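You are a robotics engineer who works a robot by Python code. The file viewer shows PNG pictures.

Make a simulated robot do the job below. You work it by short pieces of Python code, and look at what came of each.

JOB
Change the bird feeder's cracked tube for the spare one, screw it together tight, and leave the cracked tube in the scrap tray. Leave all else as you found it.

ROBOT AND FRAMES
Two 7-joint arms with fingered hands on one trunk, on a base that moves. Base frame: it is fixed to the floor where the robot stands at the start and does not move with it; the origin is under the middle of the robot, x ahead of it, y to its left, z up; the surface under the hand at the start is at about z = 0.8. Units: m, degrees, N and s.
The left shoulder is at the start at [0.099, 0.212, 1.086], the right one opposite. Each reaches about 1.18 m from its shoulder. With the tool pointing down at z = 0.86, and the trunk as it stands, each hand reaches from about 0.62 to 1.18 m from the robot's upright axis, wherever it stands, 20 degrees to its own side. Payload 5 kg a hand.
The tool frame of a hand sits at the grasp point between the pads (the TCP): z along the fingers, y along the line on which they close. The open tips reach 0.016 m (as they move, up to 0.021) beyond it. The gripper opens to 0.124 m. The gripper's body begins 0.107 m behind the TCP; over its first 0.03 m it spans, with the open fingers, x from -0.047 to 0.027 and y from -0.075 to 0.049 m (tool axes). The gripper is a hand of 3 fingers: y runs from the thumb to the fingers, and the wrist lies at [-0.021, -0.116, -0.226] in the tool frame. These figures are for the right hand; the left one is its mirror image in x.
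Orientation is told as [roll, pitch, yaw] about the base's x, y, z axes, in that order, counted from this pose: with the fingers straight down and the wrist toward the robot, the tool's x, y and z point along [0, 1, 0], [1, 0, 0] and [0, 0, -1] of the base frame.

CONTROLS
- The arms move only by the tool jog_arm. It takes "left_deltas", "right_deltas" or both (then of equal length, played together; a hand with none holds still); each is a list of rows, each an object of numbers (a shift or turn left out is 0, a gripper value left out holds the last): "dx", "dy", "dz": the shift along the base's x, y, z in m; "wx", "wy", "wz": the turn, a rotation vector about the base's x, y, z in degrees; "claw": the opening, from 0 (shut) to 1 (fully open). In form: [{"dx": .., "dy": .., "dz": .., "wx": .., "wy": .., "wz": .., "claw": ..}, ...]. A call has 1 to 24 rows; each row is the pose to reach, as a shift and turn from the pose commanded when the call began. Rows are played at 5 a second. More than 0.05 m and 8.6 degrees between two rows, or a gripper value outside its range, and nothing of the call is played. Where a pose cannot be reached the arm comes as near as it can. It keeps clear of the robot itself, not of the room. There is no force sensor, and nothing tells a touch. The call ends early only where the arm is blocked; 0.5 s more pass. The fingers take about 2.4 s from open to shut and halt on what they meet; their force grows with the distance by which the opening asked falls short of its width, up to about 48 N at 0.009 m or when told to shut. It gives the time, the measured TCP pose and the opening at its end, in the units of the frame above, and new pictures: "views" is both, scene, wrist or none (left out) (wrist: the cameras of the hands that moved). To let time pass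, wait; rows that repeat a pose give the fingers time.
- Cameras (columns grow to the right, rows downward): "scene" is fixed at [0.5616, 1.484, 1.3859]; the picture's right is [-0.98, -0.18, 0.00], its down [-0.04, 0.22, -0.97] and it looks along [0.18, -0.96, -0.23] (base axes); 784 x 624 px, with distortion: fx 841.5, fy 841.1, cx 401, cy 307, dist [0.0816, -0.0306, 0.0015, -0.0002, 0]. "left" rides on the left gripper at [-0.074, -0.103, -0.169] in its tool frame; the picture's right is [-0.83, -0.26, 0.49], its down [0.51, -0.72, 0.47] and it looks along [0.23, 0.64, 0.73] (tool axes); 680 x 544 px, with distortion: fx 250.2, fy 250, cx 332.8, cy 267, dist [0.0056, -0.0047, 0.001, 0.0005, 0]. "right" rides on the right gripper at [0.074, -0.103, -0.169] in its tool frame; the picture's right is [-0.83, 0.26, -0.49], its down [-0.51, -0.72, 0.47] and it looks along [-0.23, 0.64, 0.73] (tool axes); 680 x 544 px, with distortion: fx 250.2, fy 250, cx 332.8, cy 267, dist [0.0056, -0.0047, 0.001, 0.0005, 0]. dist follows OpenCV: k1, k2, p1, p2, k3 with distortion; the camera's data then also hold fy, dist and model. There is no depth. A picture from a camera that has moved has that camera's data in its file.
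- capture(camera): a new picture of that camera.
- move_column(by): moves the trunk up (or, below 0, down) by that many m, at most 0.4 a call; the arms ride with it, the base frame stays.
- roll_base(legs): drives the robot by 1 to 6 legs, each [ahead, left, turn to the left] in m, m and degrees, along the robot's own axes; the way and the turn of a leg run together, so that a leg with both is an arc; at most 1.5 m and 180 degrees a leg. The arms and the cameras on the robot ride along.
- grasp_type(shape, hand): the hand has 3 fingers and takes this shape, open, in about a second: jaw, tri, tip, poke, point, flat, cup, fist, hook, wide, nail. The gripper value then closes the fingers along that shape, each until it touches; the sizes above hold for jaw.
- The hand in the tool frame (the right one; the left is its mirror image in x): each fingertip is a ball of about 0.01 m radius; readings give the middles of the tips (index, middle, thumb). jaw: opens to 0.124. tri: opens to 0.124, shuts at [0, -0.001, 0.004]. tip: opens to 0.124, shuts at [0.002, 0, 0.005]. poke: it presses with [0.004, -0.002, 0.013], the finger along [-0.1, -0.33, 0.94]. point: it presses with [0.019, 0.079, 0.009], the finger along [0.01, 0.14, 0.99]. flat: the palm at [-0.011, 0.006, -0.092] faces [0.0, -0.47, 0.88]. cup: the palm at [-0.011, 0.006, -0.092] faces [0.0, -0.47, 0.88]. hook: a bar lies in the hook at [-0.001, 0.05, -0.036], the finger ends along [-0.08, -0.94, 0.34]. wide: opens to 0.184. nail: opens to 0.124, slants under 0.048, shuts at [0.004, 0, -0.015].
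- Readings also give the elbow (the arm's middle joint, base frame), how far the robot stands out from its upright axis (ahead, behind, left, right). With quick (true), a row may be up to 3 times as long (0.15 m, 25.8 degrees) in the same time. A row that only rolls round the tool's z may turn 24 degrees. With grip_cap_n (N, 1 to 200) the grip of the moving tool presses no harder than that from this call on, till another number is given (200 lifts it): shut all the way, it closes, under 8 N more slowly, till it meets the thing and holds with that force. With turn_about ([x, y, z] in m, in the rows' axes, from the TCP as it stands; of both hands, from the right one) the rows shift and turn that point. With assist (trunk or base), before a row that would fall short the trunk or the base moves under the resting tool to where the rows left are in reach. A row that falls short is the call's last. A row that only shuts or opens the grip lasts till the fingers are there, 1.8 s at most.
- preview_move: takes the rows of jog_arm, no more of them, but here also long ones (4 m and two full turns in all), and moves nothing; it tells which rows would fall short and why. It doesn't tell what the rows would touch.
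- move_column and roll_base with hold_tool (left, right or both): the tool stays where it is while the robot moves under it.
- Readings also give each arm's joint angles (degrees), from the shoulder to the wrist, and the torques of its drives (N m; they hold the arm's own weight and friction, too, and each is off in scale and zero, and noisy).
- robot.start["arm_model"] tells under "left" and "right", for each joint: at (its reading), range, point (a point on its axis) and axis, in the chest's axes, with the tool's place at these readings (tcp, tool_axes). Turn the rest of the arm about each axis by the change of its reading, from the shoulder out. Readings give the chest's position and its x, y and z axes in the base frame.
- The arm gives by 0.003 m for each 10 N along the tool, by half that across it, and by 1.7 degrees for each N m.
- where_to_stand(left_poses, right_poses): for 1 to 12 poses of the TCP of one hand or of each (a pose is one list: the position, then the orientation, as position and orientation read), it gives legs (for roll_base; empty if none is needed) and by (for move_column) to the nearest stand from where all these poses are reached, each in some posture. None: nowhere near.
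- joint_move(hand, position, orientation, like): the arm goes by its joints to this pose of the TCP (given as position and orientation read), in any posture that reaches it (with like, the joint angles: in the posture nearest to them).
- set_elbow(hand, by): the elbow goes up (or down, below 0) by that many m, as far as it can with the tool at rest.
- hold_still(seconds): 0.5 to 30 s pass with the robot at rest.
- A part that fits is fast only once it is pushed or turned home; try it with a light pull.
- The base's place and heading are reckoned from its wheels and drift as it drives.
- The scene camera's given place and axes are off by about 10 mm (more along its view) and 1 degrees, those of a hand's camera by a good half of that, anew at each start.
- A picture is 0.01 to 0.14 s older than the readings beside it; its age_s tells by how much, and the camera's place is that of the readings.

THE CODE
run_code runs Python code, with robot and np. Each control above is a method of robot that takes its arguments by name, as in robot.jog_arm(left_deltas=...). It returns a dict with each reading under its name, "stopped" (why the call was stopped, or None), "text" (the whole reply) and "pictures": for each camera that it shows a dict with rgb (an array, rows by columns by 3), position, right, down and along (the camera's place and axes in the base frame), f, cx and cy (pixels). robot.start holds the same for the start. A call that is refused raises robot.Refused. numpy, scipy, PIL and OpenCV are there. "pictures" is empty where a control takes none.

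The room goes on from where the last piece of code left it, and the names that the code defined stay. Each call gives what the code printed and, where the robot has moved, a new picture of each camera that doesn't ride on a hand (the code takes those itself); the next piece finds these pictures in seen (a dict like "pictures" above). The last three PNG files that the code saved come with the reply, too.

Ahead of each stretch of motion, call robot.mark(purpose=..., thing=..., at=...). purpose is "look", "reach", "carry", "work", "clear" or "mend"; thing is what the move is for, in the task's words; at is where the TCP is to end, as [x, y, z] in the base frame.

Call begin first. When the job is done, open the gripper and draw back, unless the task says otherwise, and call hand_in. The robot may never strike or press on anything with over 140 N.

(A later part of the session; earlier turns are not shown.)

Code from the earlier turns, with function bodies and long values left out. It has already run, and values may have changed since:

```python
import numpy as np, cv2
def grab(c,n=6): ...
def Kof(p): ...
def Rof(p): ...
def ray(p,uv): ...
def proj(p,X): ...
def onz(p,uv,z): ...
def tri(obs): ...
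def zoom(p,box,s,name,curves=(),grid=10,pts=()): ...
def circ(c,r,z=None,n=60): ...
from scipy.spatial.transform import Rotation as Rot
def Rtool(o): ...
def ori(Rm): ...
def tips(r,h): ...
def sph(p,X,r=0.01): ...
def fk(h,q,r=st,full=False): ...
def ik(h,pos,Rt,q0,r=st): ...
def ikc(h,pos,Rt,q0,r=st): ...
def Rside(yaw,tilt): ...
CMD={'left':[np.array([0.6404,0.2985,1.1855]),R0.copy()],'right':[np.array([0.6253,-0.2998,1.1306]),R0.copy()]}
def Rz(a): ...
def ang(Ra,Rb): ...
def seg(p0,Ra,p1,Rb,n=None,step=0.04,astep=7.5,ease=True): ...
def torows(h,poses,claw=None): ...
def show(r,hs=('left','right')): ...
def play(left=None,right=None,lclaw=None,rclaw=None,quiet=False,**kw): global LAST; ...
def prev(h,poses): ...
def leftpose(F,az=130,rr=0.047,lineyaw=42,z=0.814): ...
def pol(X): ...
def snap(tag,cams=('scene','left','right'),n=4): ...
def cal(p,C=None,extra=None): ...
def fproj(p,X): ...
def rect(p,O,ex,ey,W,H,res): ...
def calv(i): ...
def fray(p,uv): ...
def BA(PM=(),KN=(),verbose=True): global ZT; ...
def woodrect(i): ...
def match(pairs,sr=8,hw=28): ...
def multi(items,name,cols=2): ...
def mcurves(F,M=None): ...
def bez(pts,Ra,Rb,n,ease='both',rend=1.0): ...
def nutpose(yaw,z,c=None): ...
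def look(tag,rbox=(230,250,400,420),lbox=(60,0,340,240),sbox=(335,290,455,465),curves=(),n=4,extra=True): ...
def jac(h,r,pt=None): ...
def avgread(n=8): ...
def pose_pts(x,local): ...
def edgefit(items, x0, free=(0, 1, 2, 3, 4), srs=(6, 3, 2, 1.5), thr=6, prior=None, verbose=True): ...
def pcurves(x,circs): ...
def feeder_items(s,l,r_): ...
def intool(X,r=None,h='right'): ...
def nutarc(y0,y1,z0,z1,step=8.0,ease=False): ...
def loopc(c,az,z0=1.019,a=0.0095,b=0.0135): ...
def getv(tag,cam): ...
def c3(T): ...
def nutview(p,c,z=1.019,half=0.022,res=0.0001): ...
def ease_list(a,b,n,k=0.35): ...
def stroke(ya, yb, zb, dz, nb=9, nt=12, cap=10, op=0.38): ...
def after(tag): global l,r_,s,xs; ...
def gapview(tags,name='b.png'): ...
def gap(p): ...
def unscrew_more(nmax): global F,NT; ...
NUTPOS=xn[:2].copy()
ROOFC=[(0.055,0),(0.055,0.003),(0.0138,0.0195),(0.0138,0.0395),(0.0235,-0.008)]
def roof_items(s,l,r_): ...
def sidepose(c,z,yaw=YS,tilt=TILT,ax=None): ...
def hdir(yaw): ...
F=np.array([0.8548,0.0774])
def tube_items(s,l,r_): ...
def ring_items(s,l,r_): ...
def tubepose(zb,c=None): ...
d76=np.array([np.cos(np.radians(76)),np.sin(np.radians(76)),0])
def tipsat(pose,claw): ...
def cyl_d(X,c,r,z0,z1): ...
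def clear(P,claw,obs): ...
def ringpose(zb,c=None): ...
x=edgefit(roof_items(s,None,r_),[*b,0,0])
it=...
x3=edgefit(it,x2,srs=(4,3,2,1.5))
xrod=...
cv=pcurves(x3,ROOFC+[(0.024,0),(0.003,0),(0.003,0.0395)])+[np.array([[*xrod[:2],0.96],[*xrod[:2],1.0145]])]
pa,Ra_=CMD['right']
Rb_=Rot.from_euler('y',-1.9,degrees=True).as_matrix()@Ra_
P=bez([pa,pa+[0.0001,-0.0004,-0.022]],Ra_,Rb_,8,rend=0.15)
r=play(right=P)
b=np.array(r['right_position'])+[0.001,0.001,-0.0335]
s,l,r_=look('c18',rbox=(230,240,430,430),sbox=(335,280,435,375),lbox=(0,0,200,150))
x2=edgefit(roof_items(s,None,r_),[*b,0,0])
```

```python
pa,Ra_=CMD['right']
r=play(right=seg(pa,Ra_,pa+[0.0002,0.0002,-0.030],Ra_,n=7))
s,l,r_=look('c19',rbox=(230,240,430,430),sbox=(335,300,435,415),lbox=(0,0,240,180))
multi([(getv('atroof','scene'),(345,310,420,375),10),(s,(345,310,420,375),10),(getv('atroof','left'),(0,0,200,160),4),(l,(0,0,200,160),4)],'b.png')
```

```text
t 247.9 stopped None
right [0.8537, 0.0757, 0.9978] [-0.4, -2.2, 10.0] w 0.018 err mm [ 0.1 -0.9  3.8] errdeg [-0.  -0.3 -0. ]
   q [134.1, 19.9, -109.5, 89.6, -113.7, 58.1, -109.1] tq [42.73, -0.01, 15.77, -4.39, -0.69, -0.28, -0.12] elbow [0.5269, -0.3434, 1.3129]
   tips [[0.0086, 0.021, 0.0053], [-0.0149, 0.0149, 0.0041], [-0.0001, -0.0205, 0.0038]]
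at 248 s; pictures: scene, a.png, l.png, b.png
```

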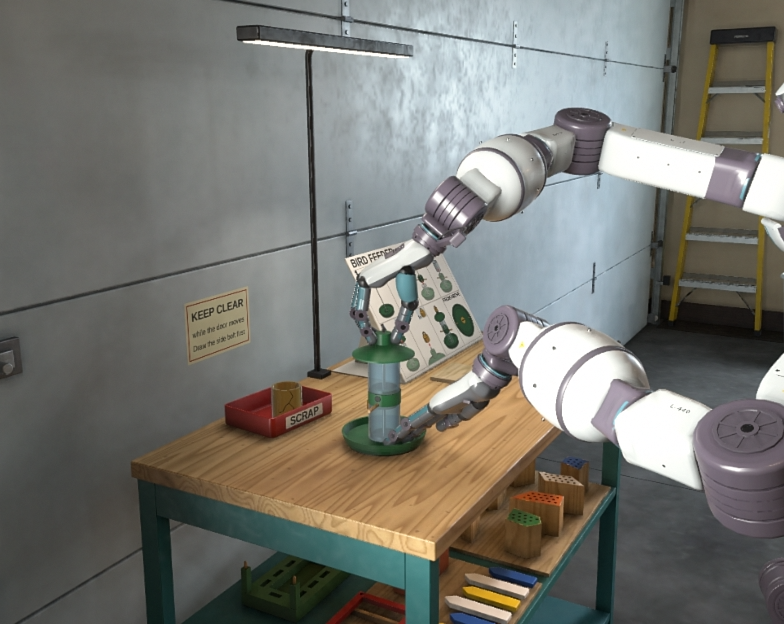

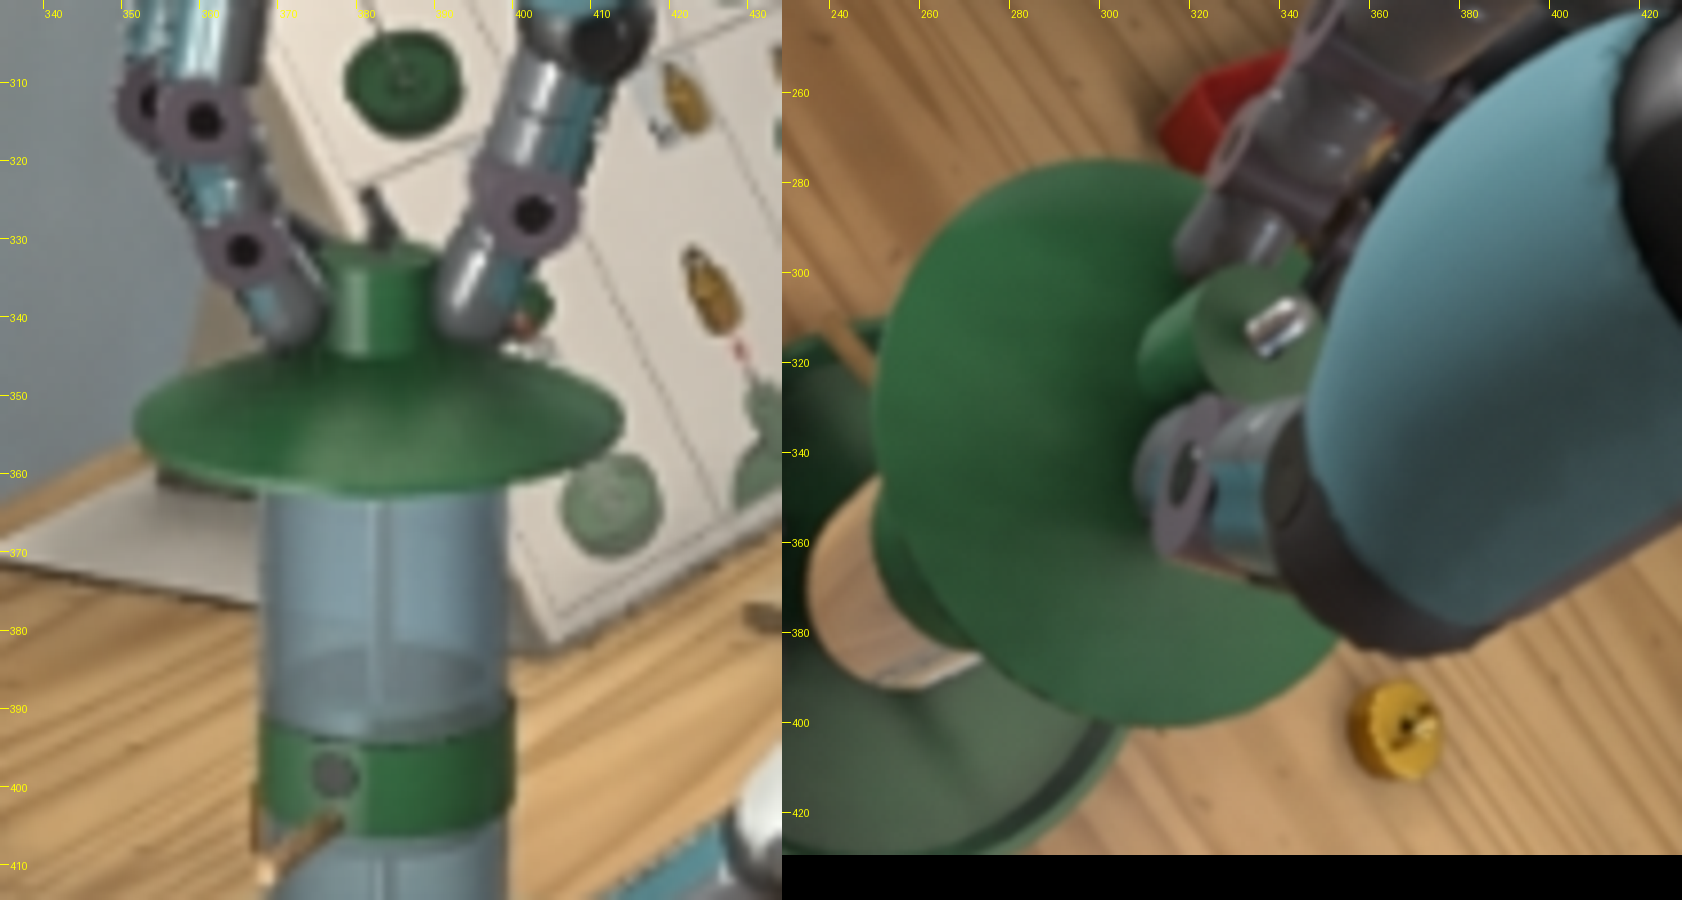

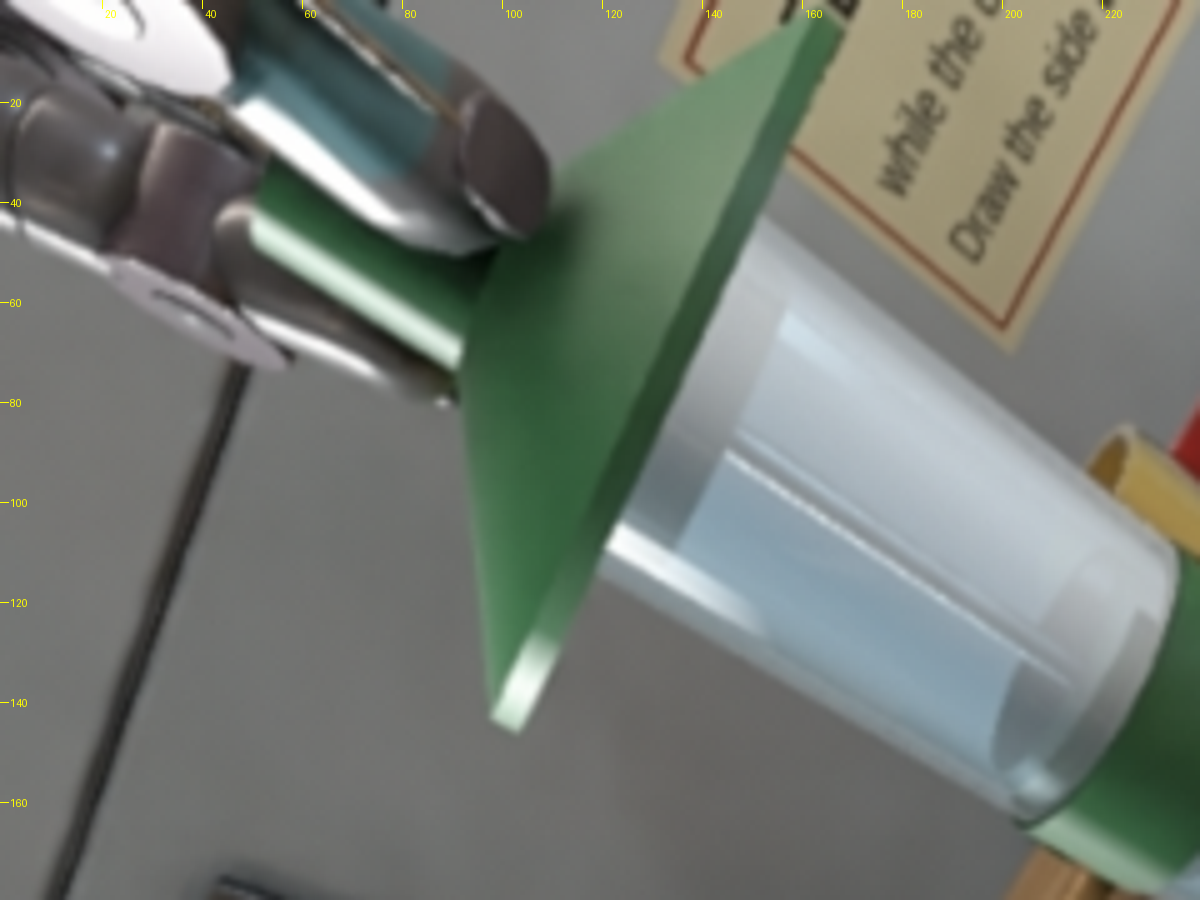

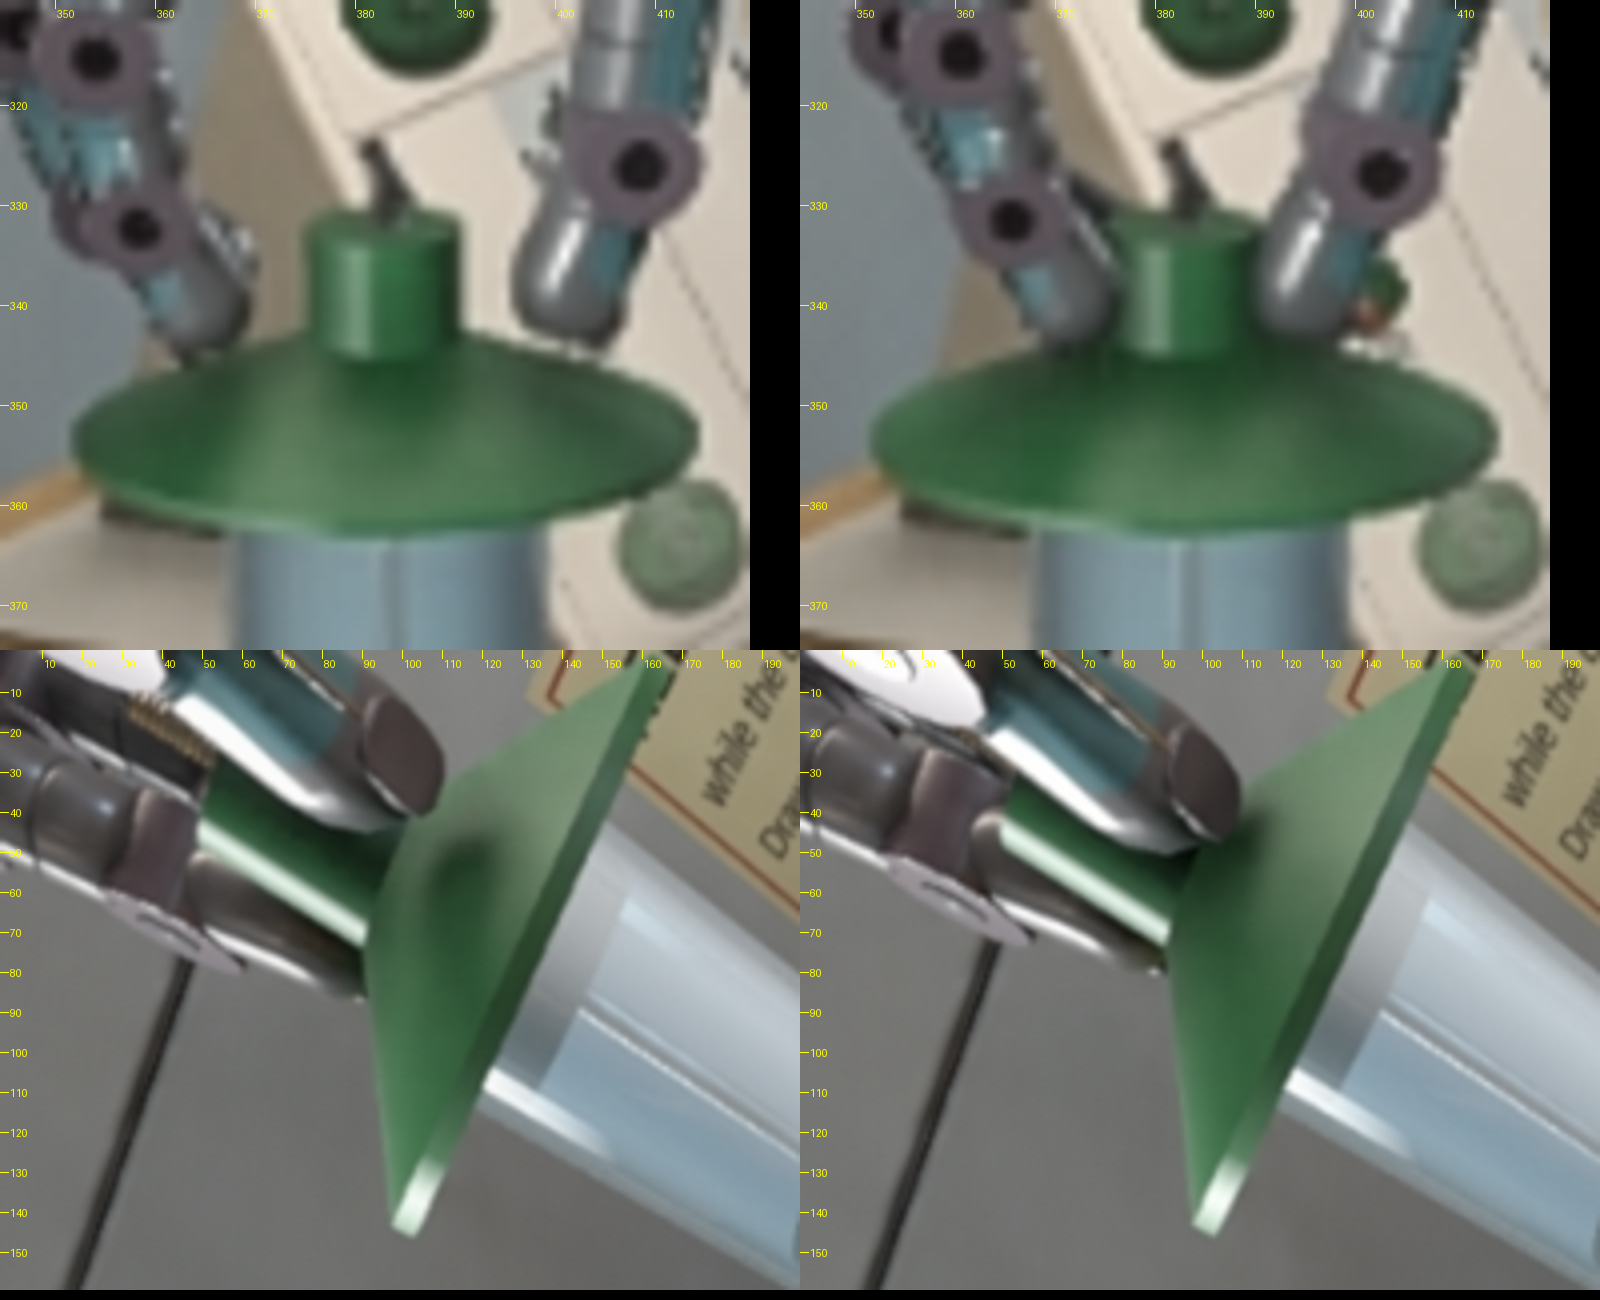

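```python
NUTC=[(0.0146,0),(0.0146,0.016)]
l11=getv('c11','left'); s4=getv('c1','scene'); r11=getv('c11','right'); r19=getv('c19','right'); r18=getv('c18','right')
xn=edgefit([(l11,0.0146,0,(100,230)),(l11,0.0146,(0.002,0.014),1),(l11,0.0146,(0.002,0.014),-1),(s4,0.0146,(0.002,0.014),1),(s4,0.0146,(0.002,0.014),-1),(r11,0.0146,(0.002,0.014),1),(r11,0.0146,(0.002,0.014),-1),(r11,0.0146,0,(130,250)),(r19,0.0146,0.016,(200,380))],[*NUTPOS,0.8003,0,0],free=(0,1),srs=(3,2,1.5))
cv=pcurves(xn,NUTC)
multi([(l11,(305,35,355,85),10,dict(curves=cv)),(s4,(358,385,388,415),16,dict(curves=cv)),(r11,(280,215,330,265),10,dict(curves=cv)),(r19,(345,380,385,420),12,dict(curves=cv)),(getv('nutoff','scene'),(360,295,410,345),10),(getv('nutoff','right'),(300,285,360,345),8)],'a.png',cols=3)
for t in ['turn14','turn15','turn16','nutoff','nutdown']:
    v=getv(t,'right')['read']; print(t,v['right_position'],v['right_orientation'],v['right_fingertips'],v['right_grip_width'],v['right_joint angles'], round(gap(getv(t,'left')),2))
```

```text
fit [ 0.9078 -0.0904  0.8003] tilt [0. 0.] [(33, 0.55), (14, 0.12), (14, 0.11), (14, 1.01), (14, 0.04), (14, 0.25), (12, 0.33), (30, 0.72), (42, 0.37)]
turn14 [0.8547, 0.0755, 1.0173] [-0.1, -0.1, 45.2] [[0.0099, 0.0205, 0.0061], [-0.0148, 0.0171, 0.0046], [-0.0004, -0.0224, 0.0026]] 0.0221 [126.5, 24.2, -98.1, 82.8, -92.6, 50.0, -163.4] 2.79
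turn15 [0.8552, 0.0753, 1.0175] [-0.1, -0.2, 45.2] [[0.0093, 0.0212, 0.0061], [-0.0169, 0.0161, 0.0044], [-0.0004, -0.0224, 0.0026]] 0.0189 [126.7, 24.3, -97.8, 82.9, -92.7, 50.3, -163.4] 3.09
turn16 [0.8536, 0.0767, 1.0186] [-0.3, 0.0, 45.4] [[0.0086, 0.0207, 0.0058], [-0.0151, 0.0191, 0.0045], [-0.0006, -0.0214, 0.0046]] 0.0201 [125.5, 24.2, -96.6, 82.7, -93.5, 51.2, -163.7] 7.18
nutoff [0.8544, 0.076, 1.0526] [-0.1, 0.1, 45.1] [[0.0086, 0.0207, 0.0058], [-0.0163, 0.0183, 0.0039], [-0.0006, -0.0214, 0.0046]] 0.0197 [128.3, 24.1, -96.0, 82.2, -90.8, 53.1, -164.3] nan
nutdown [0.9057, -0.0882, 0.8158] [-0.3, -0.1, 29.9] [[0.0078, 0.0204, 0.005], [-0.0163, 0.0183, 0.0039], [0.0012, -0.0215, 0.0037]] 0.0224 [114.2, 32.6, -103.9, 77.6, -106.1, 38.1, -155.1] nan
at 248 s; pictures: a.png
```

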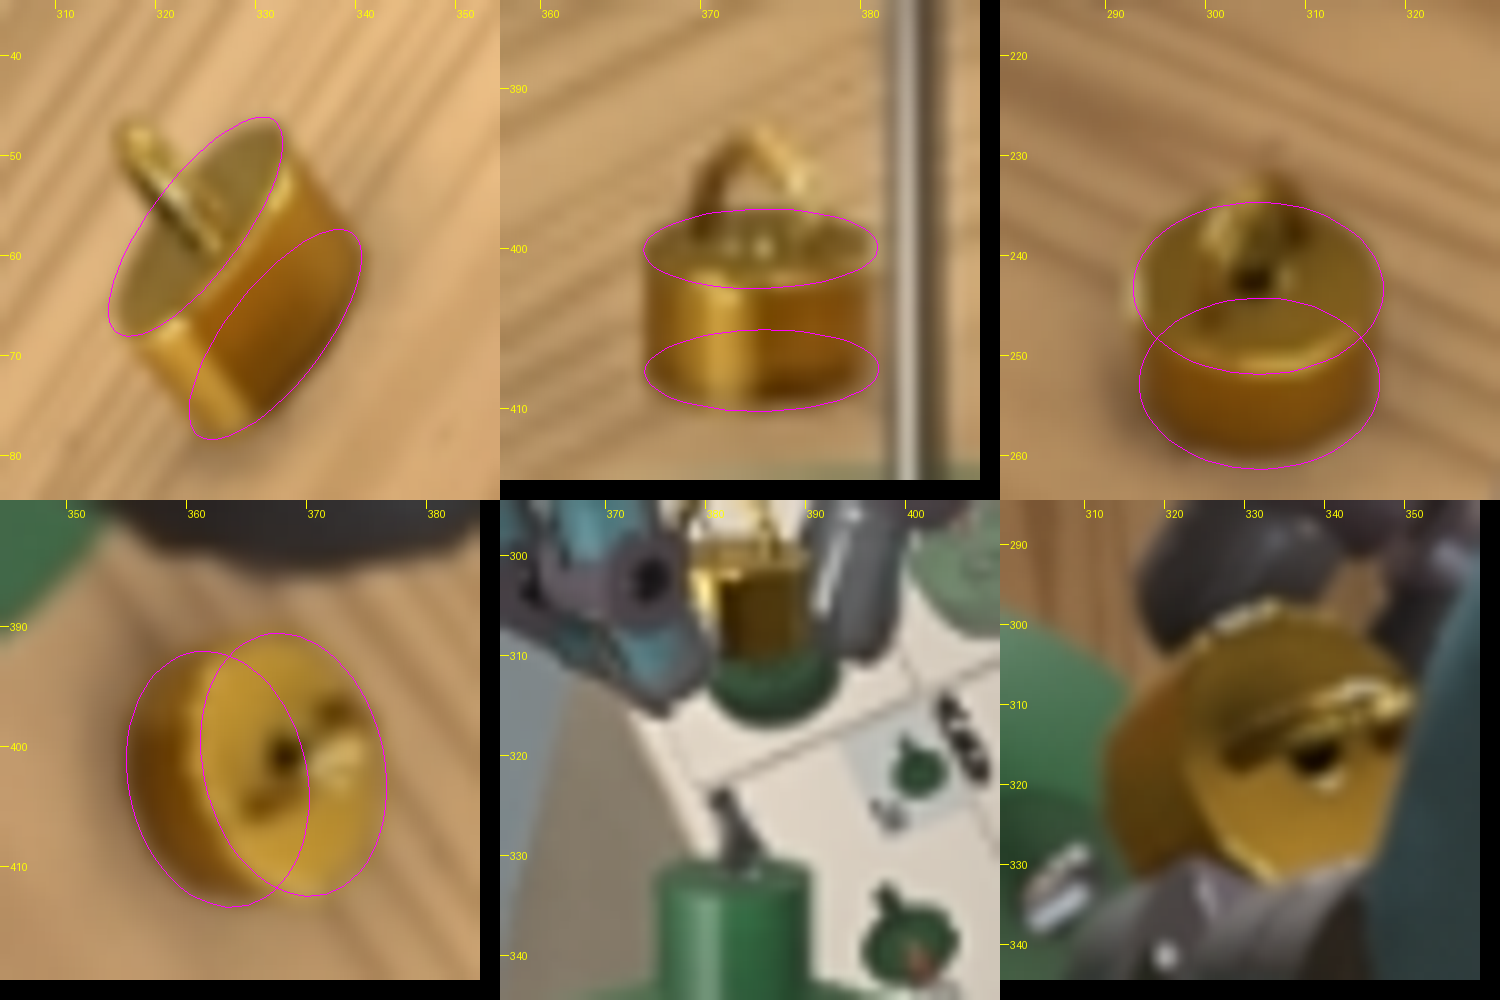

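```python
pa,Ra_=CMD['right']; pa=pa+[0,0,0.003]
g_,Rg=nutpose(30,0.8170,xn[:2])
P=bez([pa,pa+[0,0,0.075],pa+[0.02,-0.06,0.09],g_+[0,0,0.25],g_+[0,0,0.10],g_+[0,0,0.03],g_],Ra_,Rg,19,rend=0.7)
OB=dict(rod=(F,0.003,0.8,1.015),neck=(F,0.0138,0.8,1.003),roof=(F,0.055,0.96,0.97),cone=(F,0.03,0.96,0.978),perch=(F-0.06*d76[:2],0.012,0.877,0.885),nut=(xn[:2],0.0146,0.8,0.8163),loop=(xn[:2],0.009,0.8,0.833))
print(np.round([p for p,_ in P],3)); print(clear([(pa,Ra_)]+P,0.38,OB))
pv=robot.preview_move(right_deltas=torows('right',P))['text']; print(pv)
if pv.startswith('every row'):
    robot.mark(purpose='clear',thing='roof',at=[float(v) for v in pa])
    r=play(right=[(pa,Ra_)]*2,rclaw=[0.27,0.38],quiet=True)
    robot.mark(purpose='reach',thing='cap nut',at=[float(v) for v in g_])
    r=play(right=P,rclaw=0.38)
    s,l,r_=look('c20',rbox=(280,270,380,370),sbox=(335,300,435,450),lbox=(0,0,380,220),curves=pcurves(xn,NUTC))
    print(intool([*xn[:2],0.8083]),tips(r,'right'))
```

```text
[[ 0.854  0.077  1.001]
 [ 0.854  0.076  1.01 ]
 [ 0.855  0.073  1.023]
 [ 0.857  0.066  1.037]
 [ 0.861  0.053  1.049]
 [ 0.867  0.035  1.056]
 [ 0.874  0.012  1.055]
 [ 0.882 -0.013  1.045]
 [ 0.89  -0.037  1.025]
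 [ 0.896 -0.057  0.996]
 [ 0.901 -0.073  0.962]
 [ 0.904 -0.082  0.927]
 [ 0.906 -0.088  0.894]
 [ 0.907 -0.09   0.867]
 [ 0.907 -0.091  0.846]
 [ 0.907 -0.091  0.832]
 [ 0.907 -0.091  0.823]
 [ 0.907 -0.091  0.818]
 [ 0.907 -0.091  0.817]]
{'rod': 20.0, 'neck': 9.4, 'roof': 12.4, 'cone': 5.2, 'perch': 99.4, 'nut': 8.7, 'loop': 14.3}
every row is in reach
right fingertips at the last pose, as now bent (base frame): [[0.921, -0.074, 0.813], [0.927, -0.097, 0.814], [0.889, -0.101, 0.814]]
t 254.4 stopped None
right [0.908, -0.0925, 0.8179] [-0.1, -0.1, 30.1] w 0.0458 err mm [ 1.  -1.1  0.9] errdeg [-0.  -0.1  0.1]
   q [118.2, 32.2, -109.3, 77.8, -102.7, 35.4, -154.7] tq [48.31, 0.53, 17.67, -1.35, -0.25, -1.21, -0.04] elbow [0.4995, -0.4358, 1.1875]
   tips [[0.0089, 0.0331, 0.005], [-0.0161, 0.0329, 0.0048], [0.0005, -0.0341, 0.0043]]
[0.002  0.0009 0.0096] [[ 0.9322 -0.0682  0.8129]
 [ 0.9445 -0.0899  0.8132]
 [ 0.8783 -0.1092  0.8135]]
at 254 s; pictures: scene, a.png, l.png
```

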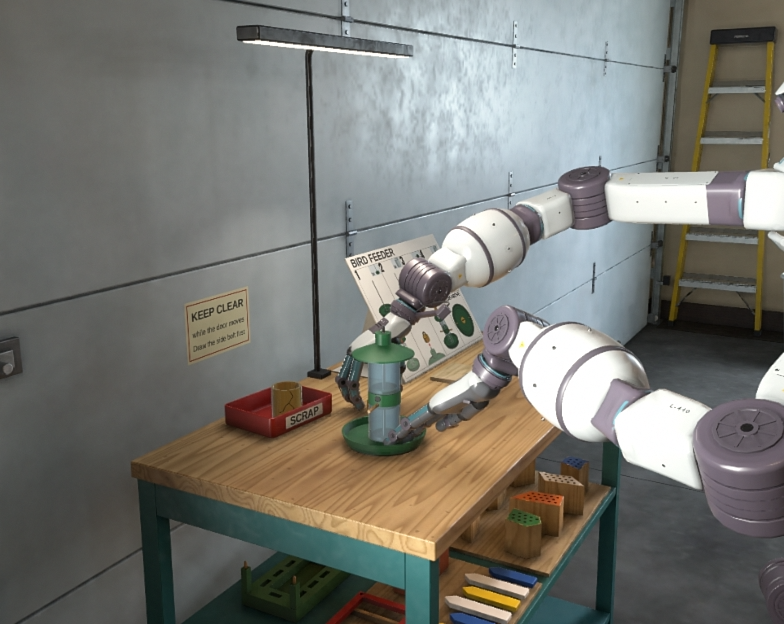

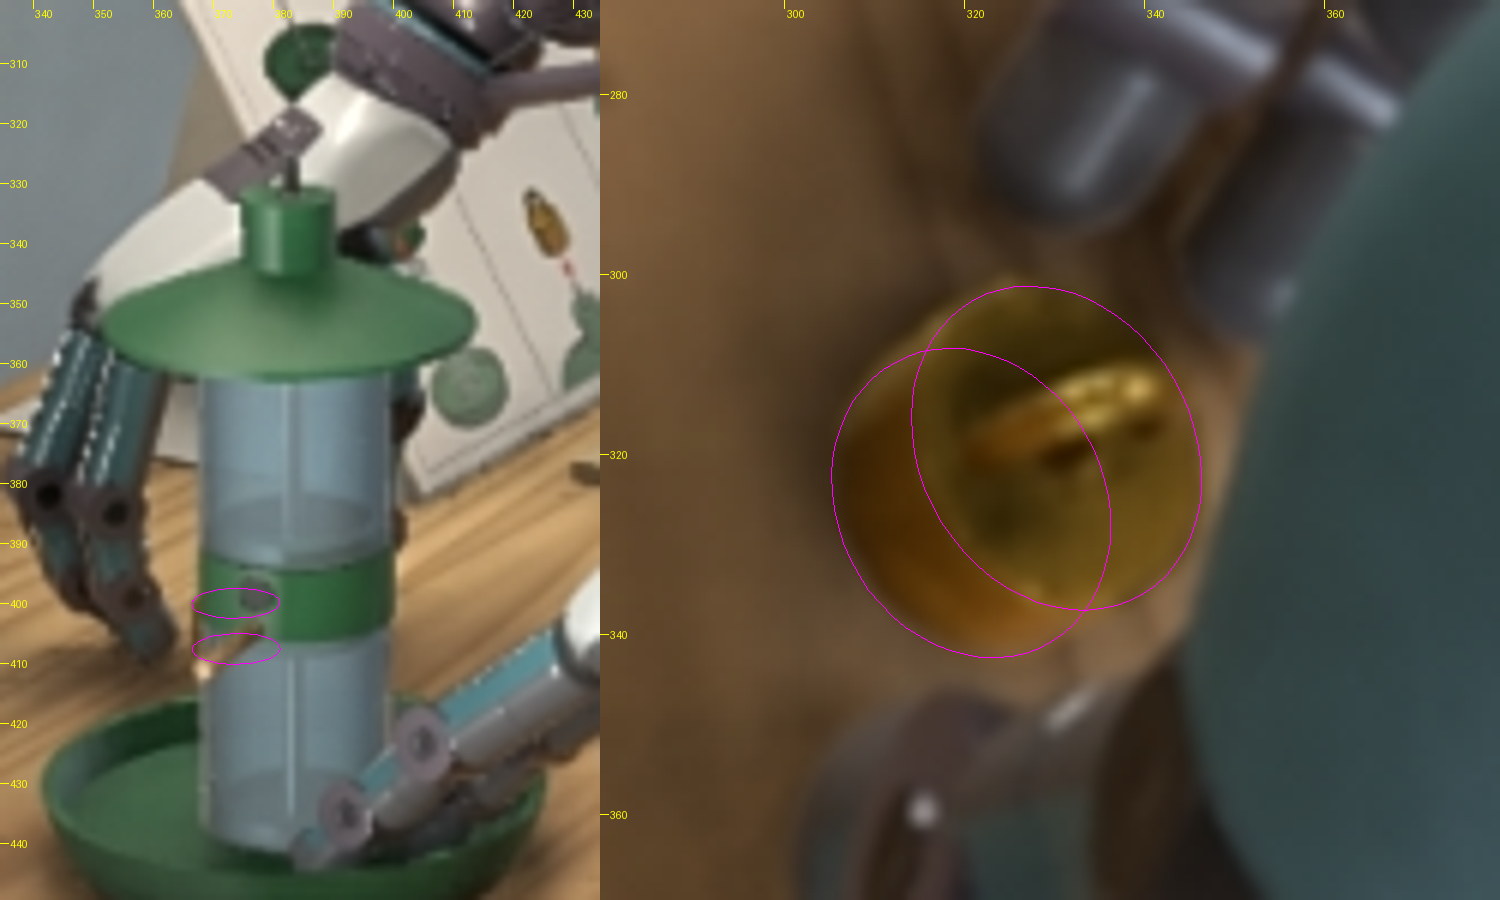

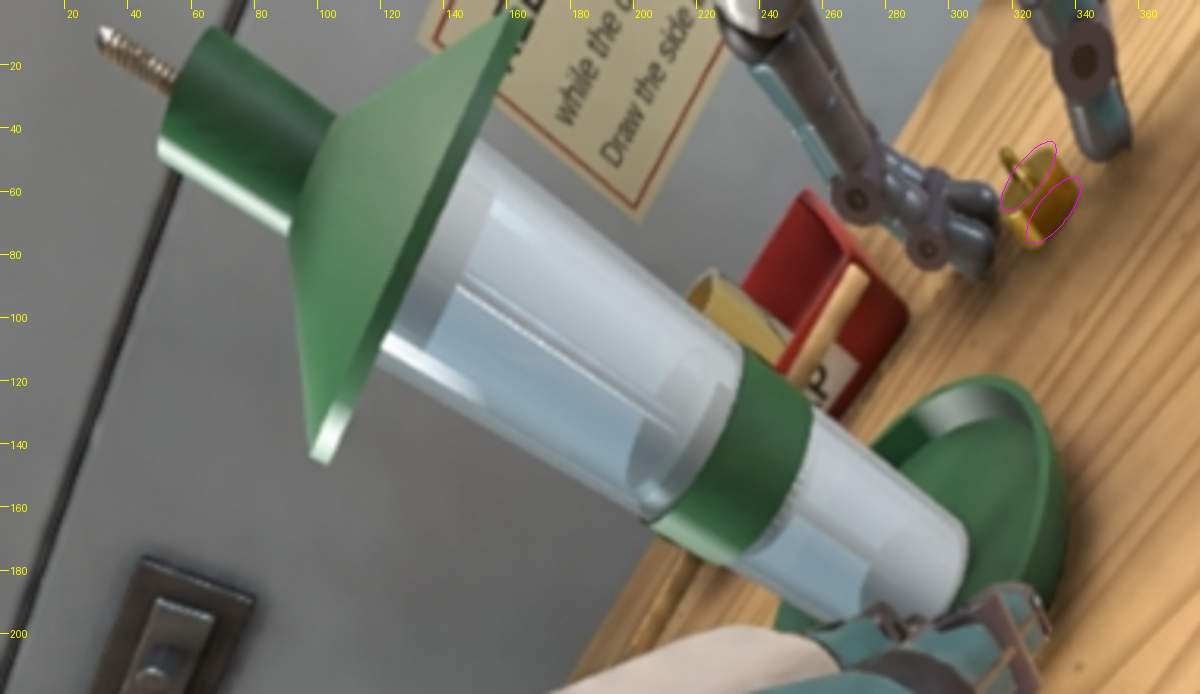

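```python
pa,Ra_=CMD['right']; pb=pa+[-0.0005,0.0011,-0.0024]
r=play(right=[(pb,Ra_)]*3,rclaw=[0.32,0.28,0],grip_cap_n=8)
print(tips(r,'right'), c3(tips(r,'right')))
s,l,r_=look('c21',rbox=(280,270,380,370),sbox=(335,360,435,450),lbox=(290,20,370,100),curves=pcurves(xn,NUTC))
```

```text
t 255.6 stopped None
right [0.9077, -0.0892, 0.8158] [-0.1, -0.1, 30.1] w 0.0316 err mm [1.2 1.1 1.2] errdeg [-0.  -0.1  0.1]
   q [118.0, 32.1, -109.3, 77.8, -102.9, 35.3, -154.4] tq [47.13, 0.02, 17.0, -1.54, -0.32, -0.97, 0.01] elbow [0.5002, -0.4383, 1.1857]
   tips [[0.0091, 0.0224, 0.0041], [-0.0165, 0.0253, 0.0037], [0.0014, -0.0228, 0.0024]]
[[ 0.9225 -0.0701  0.8117]
 [ 0.9379 -0.0908  0.8122]
 [ 0.8873 -0.0994  0.8134]] (array([ 0.9123, -0.0937]), np.float64(0.025702874185146593))
at 256 s; pictures: scene, a.png, l.png
```

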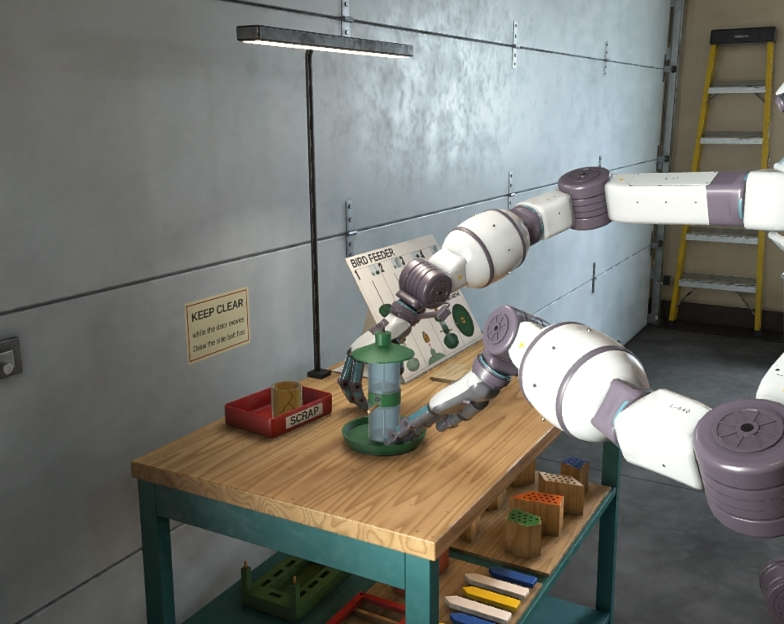

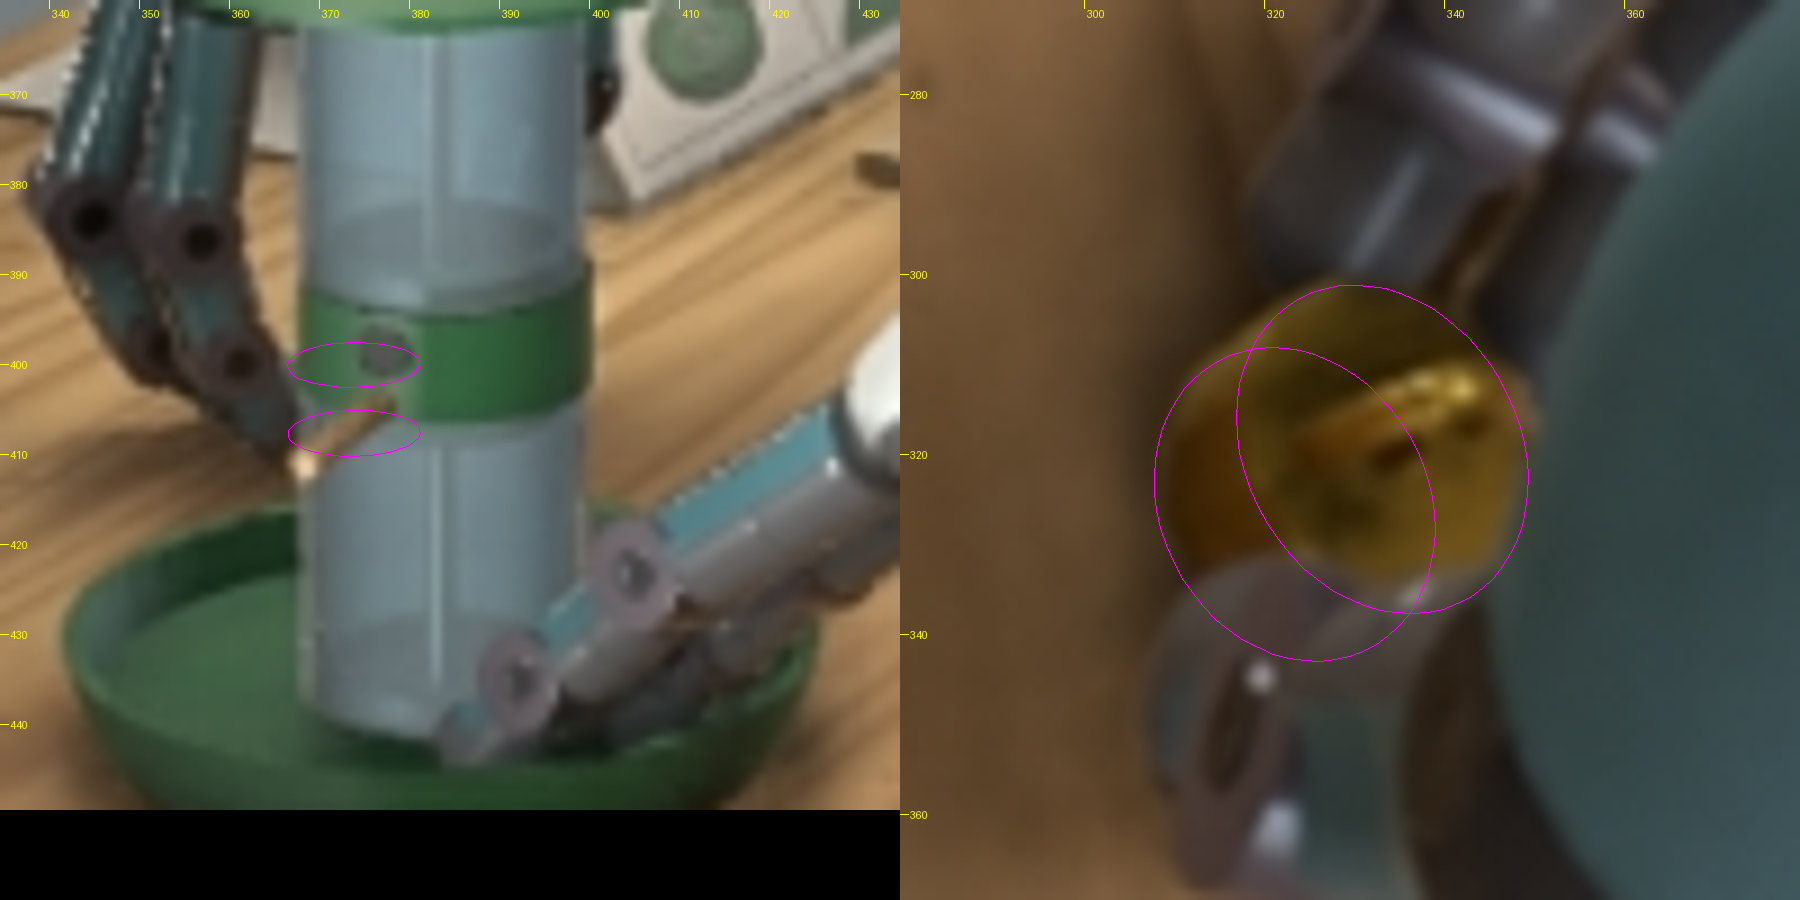

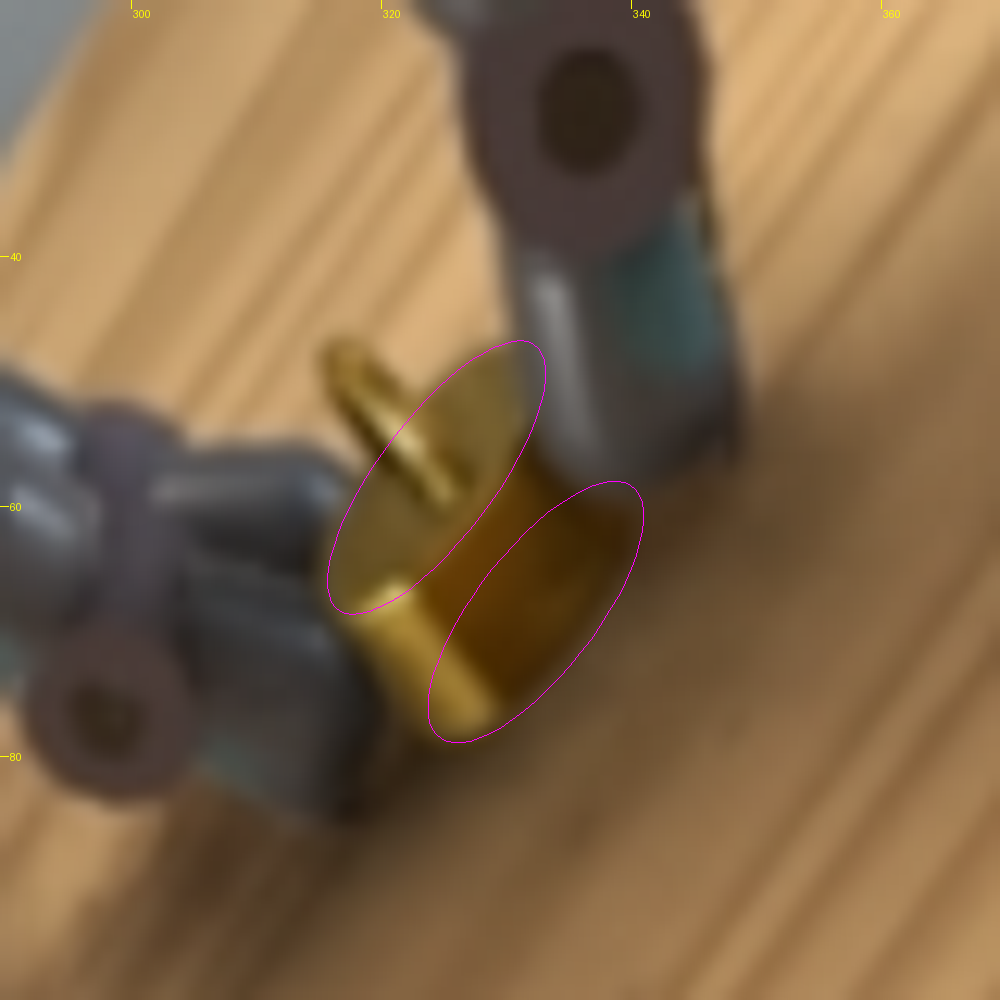

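```python
c=robot.capture(camera='right'); print(c['text'][:1500])
```

```text
taken
at 256 s; pictures: none, as the robot has not moved
```

```python
pa,Ra_=CMD['right']
robot.mark(purpose='carry',thing='cap nut',at=[float(v) for v in nutpose(45,1.022)[0]])
r=play(right=[(pa+[0,0,0.001],Ra_),(pa+[0,0,0.002],Ra_),(pa+[0,0,0.004],Ra_),(pa+[0,0,0.008],Ra_)],rclaw=0)
print(tips(r,'right'), c3(tips(r,'right')))
s,l,r_=look('c22',rbox=(280,270,380,370),sbox=(335,360,435,450),lbox=(290,20,370,100),curves=pcurves(xn+[0,0,0.008,0,0],NUTC))
```

```text
t 256.9 stopped None
right [0.9072, -0.0884, 0.8218] [-0.1, -0.2, 30.1] w 0.0296 err mm [ 0.7  1.9 -0.8] errdeg [ 0.  -0.2  0.1]
   q [118.5, 32.3, -109.1, 78.3, -102.7, 35.8, -154.4] tq [47.27, -0.03, 17.67, -1.87, -0.25, -1.07, -0.06] elbow [0.5015, -0.4387, 1.1946]
   tips [[0.0091, 0.0224, 0.0041], [-0.0154, 0.0239, 0.0031], [-0.0005, -0.022, 0.0035]]
[[ 0.922  -0.0693  0.8178]
 [ 0.9356 -0.0897  0.8188]
 [ 0.8884 -0.0999  0.8182]] (array([ 0.9112, -0.0912]), np.float64(0.024409043813060773))
at 257 s; pictures: scene, a.png, l.png
```

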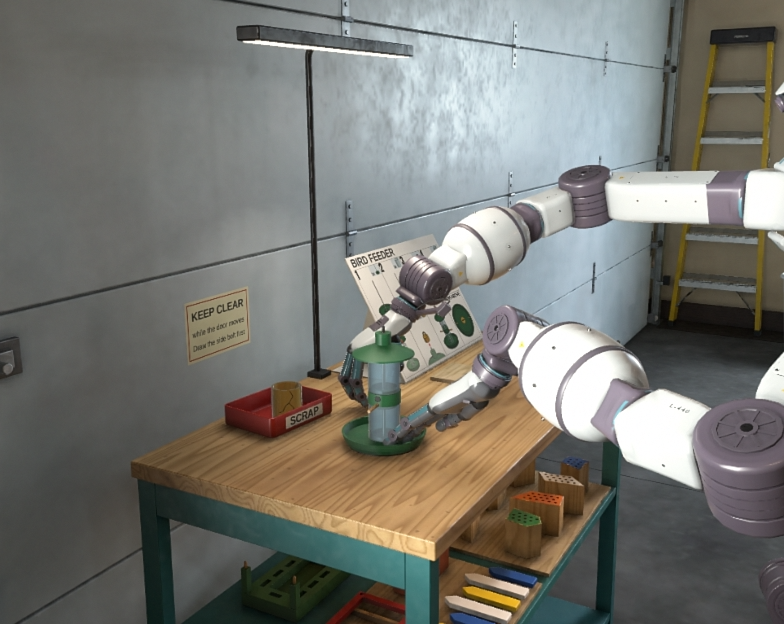

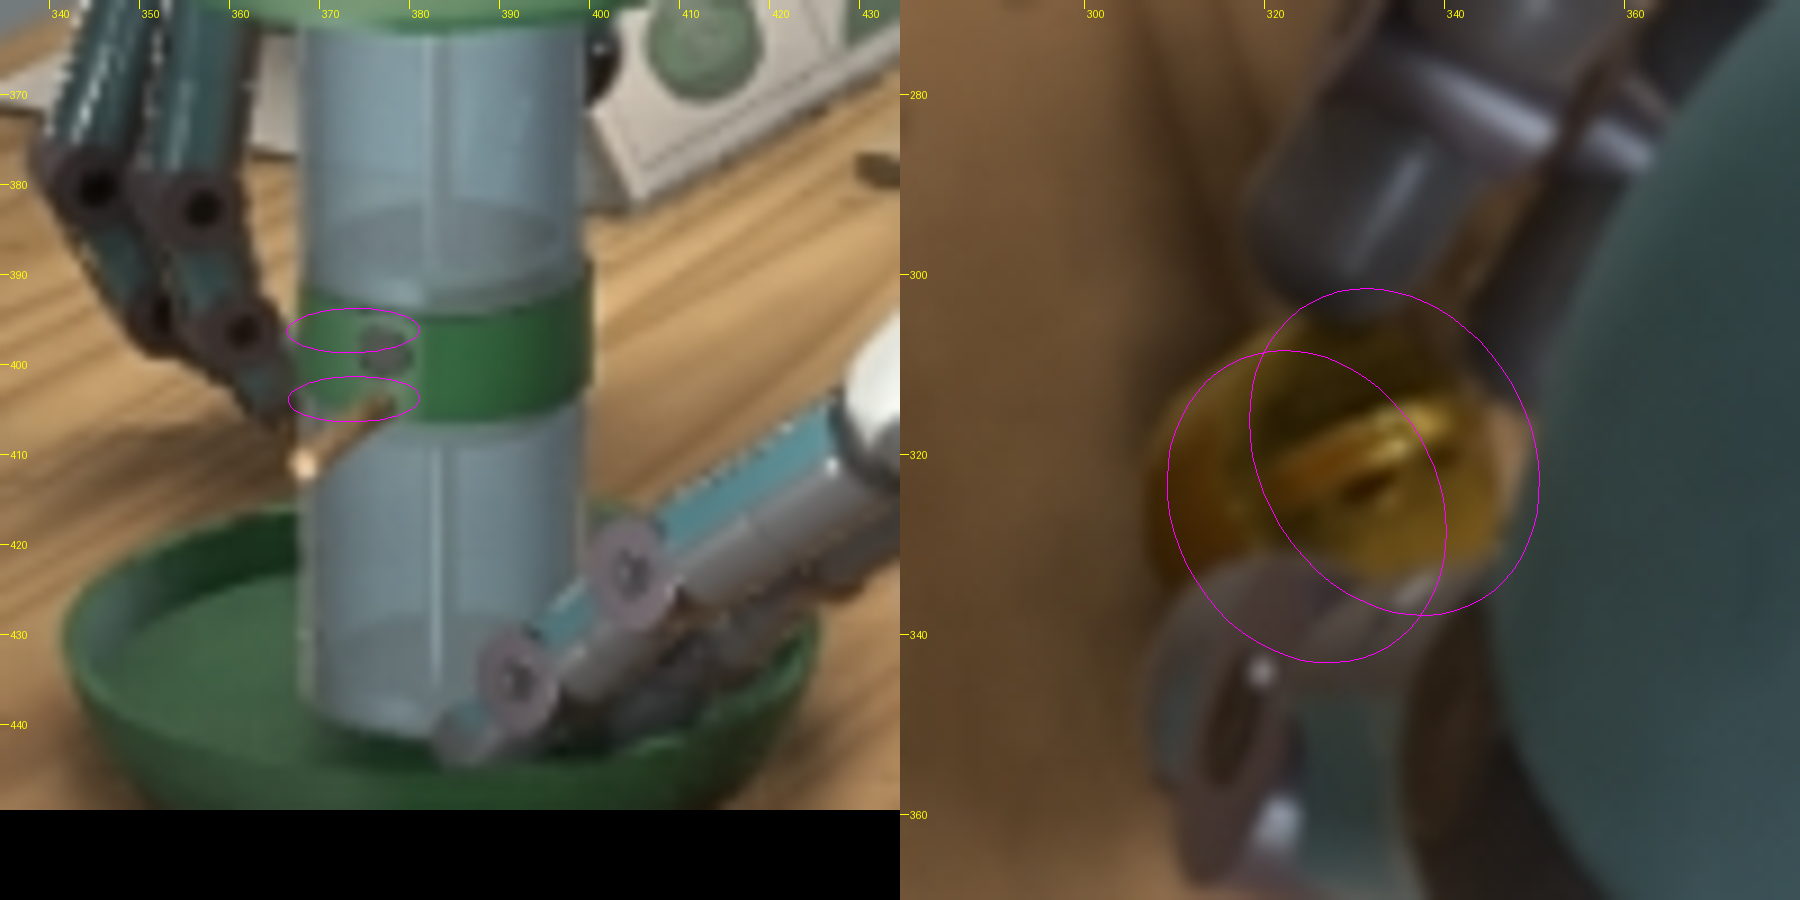

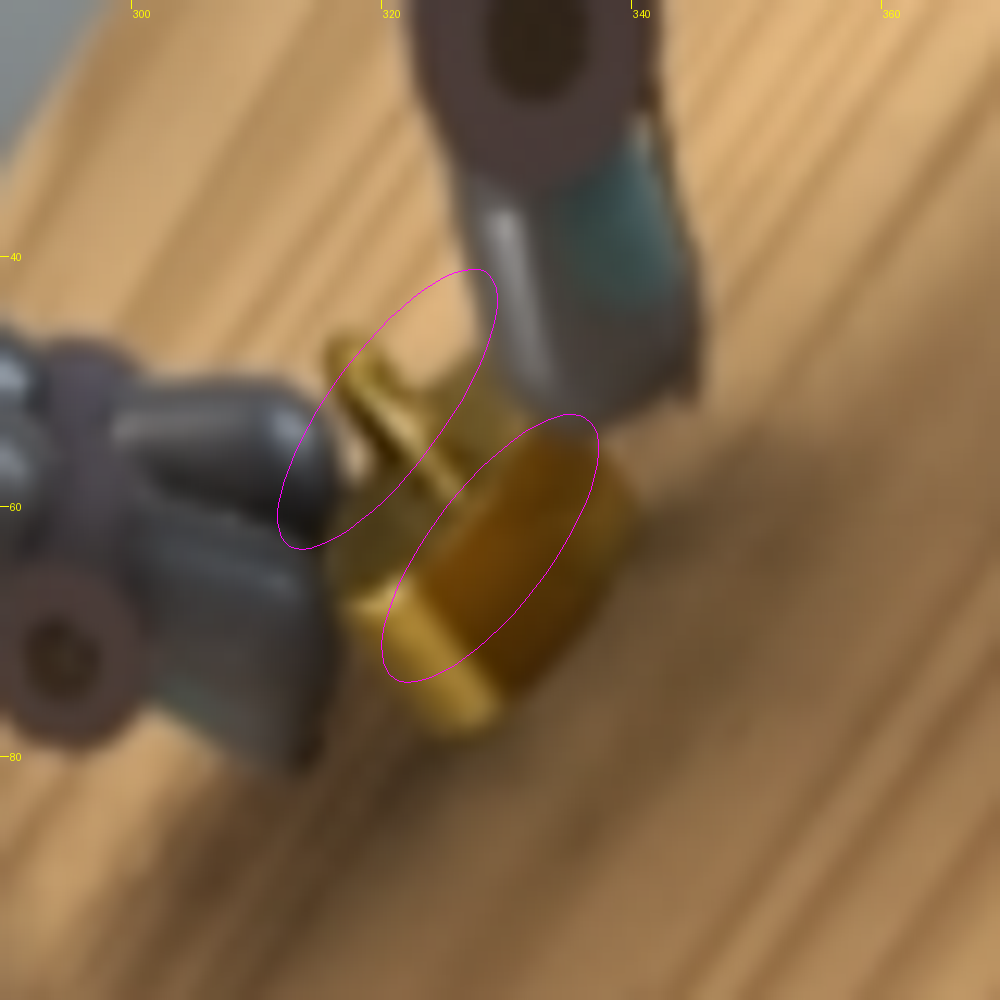

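```python
x=edgefit([(l,0.0146,0,(100,230)),(l,0.0146,(0.002,0.012),1),(l,0.0146,(0.002,0.010),-1),(r_,0.0146,0,(100,150))],xn,free=(0,1),srs=(3,2,1.5))
pa,Ra_=CMD['right']; pc=np.array([pa[0],pa[1]-0.0006,0.8168])
robot.mark(purpose='mend',thing='cap nut',at=[float(v) for v in pc])
r=play(right=[(pa,Ra_),(pa,Ra_),((pa+pc)/2,Ra_),(pc,Ra_),(pc,Ra_),(pc,Ra_)],rclaw=[0.3,0.34,0.34,0.34,0.32,0],grip_cap_n=10)
print(tips(r,'right'), c3(tips(r,'right')))
s,l,r_=look('c23',rbox=(280,270,380,370),sbox=(335,360,435,450),lbox=(290,20,370,100),curves=pcurves(xn,NUTC))
```

```text
fit [ 0.9102 -0.0914  0.8003] tilt [0. 0.] [(30, 0.18), (9, 0.24), (0, None), (8, 1.15)]
t 260.3 stopped None
right [0.9063, -0.0908, 0.8174] [-0.1, -0.2, 30.1] w 0.022 err mm [-0.2  0.1  0.6] errdeg [ 0.  -0.2  0.1]
   q [118.1, 32.2, -109.1, 77.9, -102.8, 35.5, -154.6] tq [47.7, 0.73, 17.94, -1.41, -0.34, -1.28, 0.0] elbow [0.5018, -0.4394, 1.1874]
   tips [[0.0084, 0.022, 0.0054], [-0.0164, 0.0197, 0.0052], [-0.0001, -0.0213, 0.0034]]
[[ 0.9211 -0.0725  0.8121]
 [ 0.9316 -0.0951  0.8123]
 [ 0.8879 -0.1016  0.8139]] (array([ 0.9088, -0.0919]), np.float64(0.022999829708544275))
at 260 s; pictures: scene, a.png, l.png
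```

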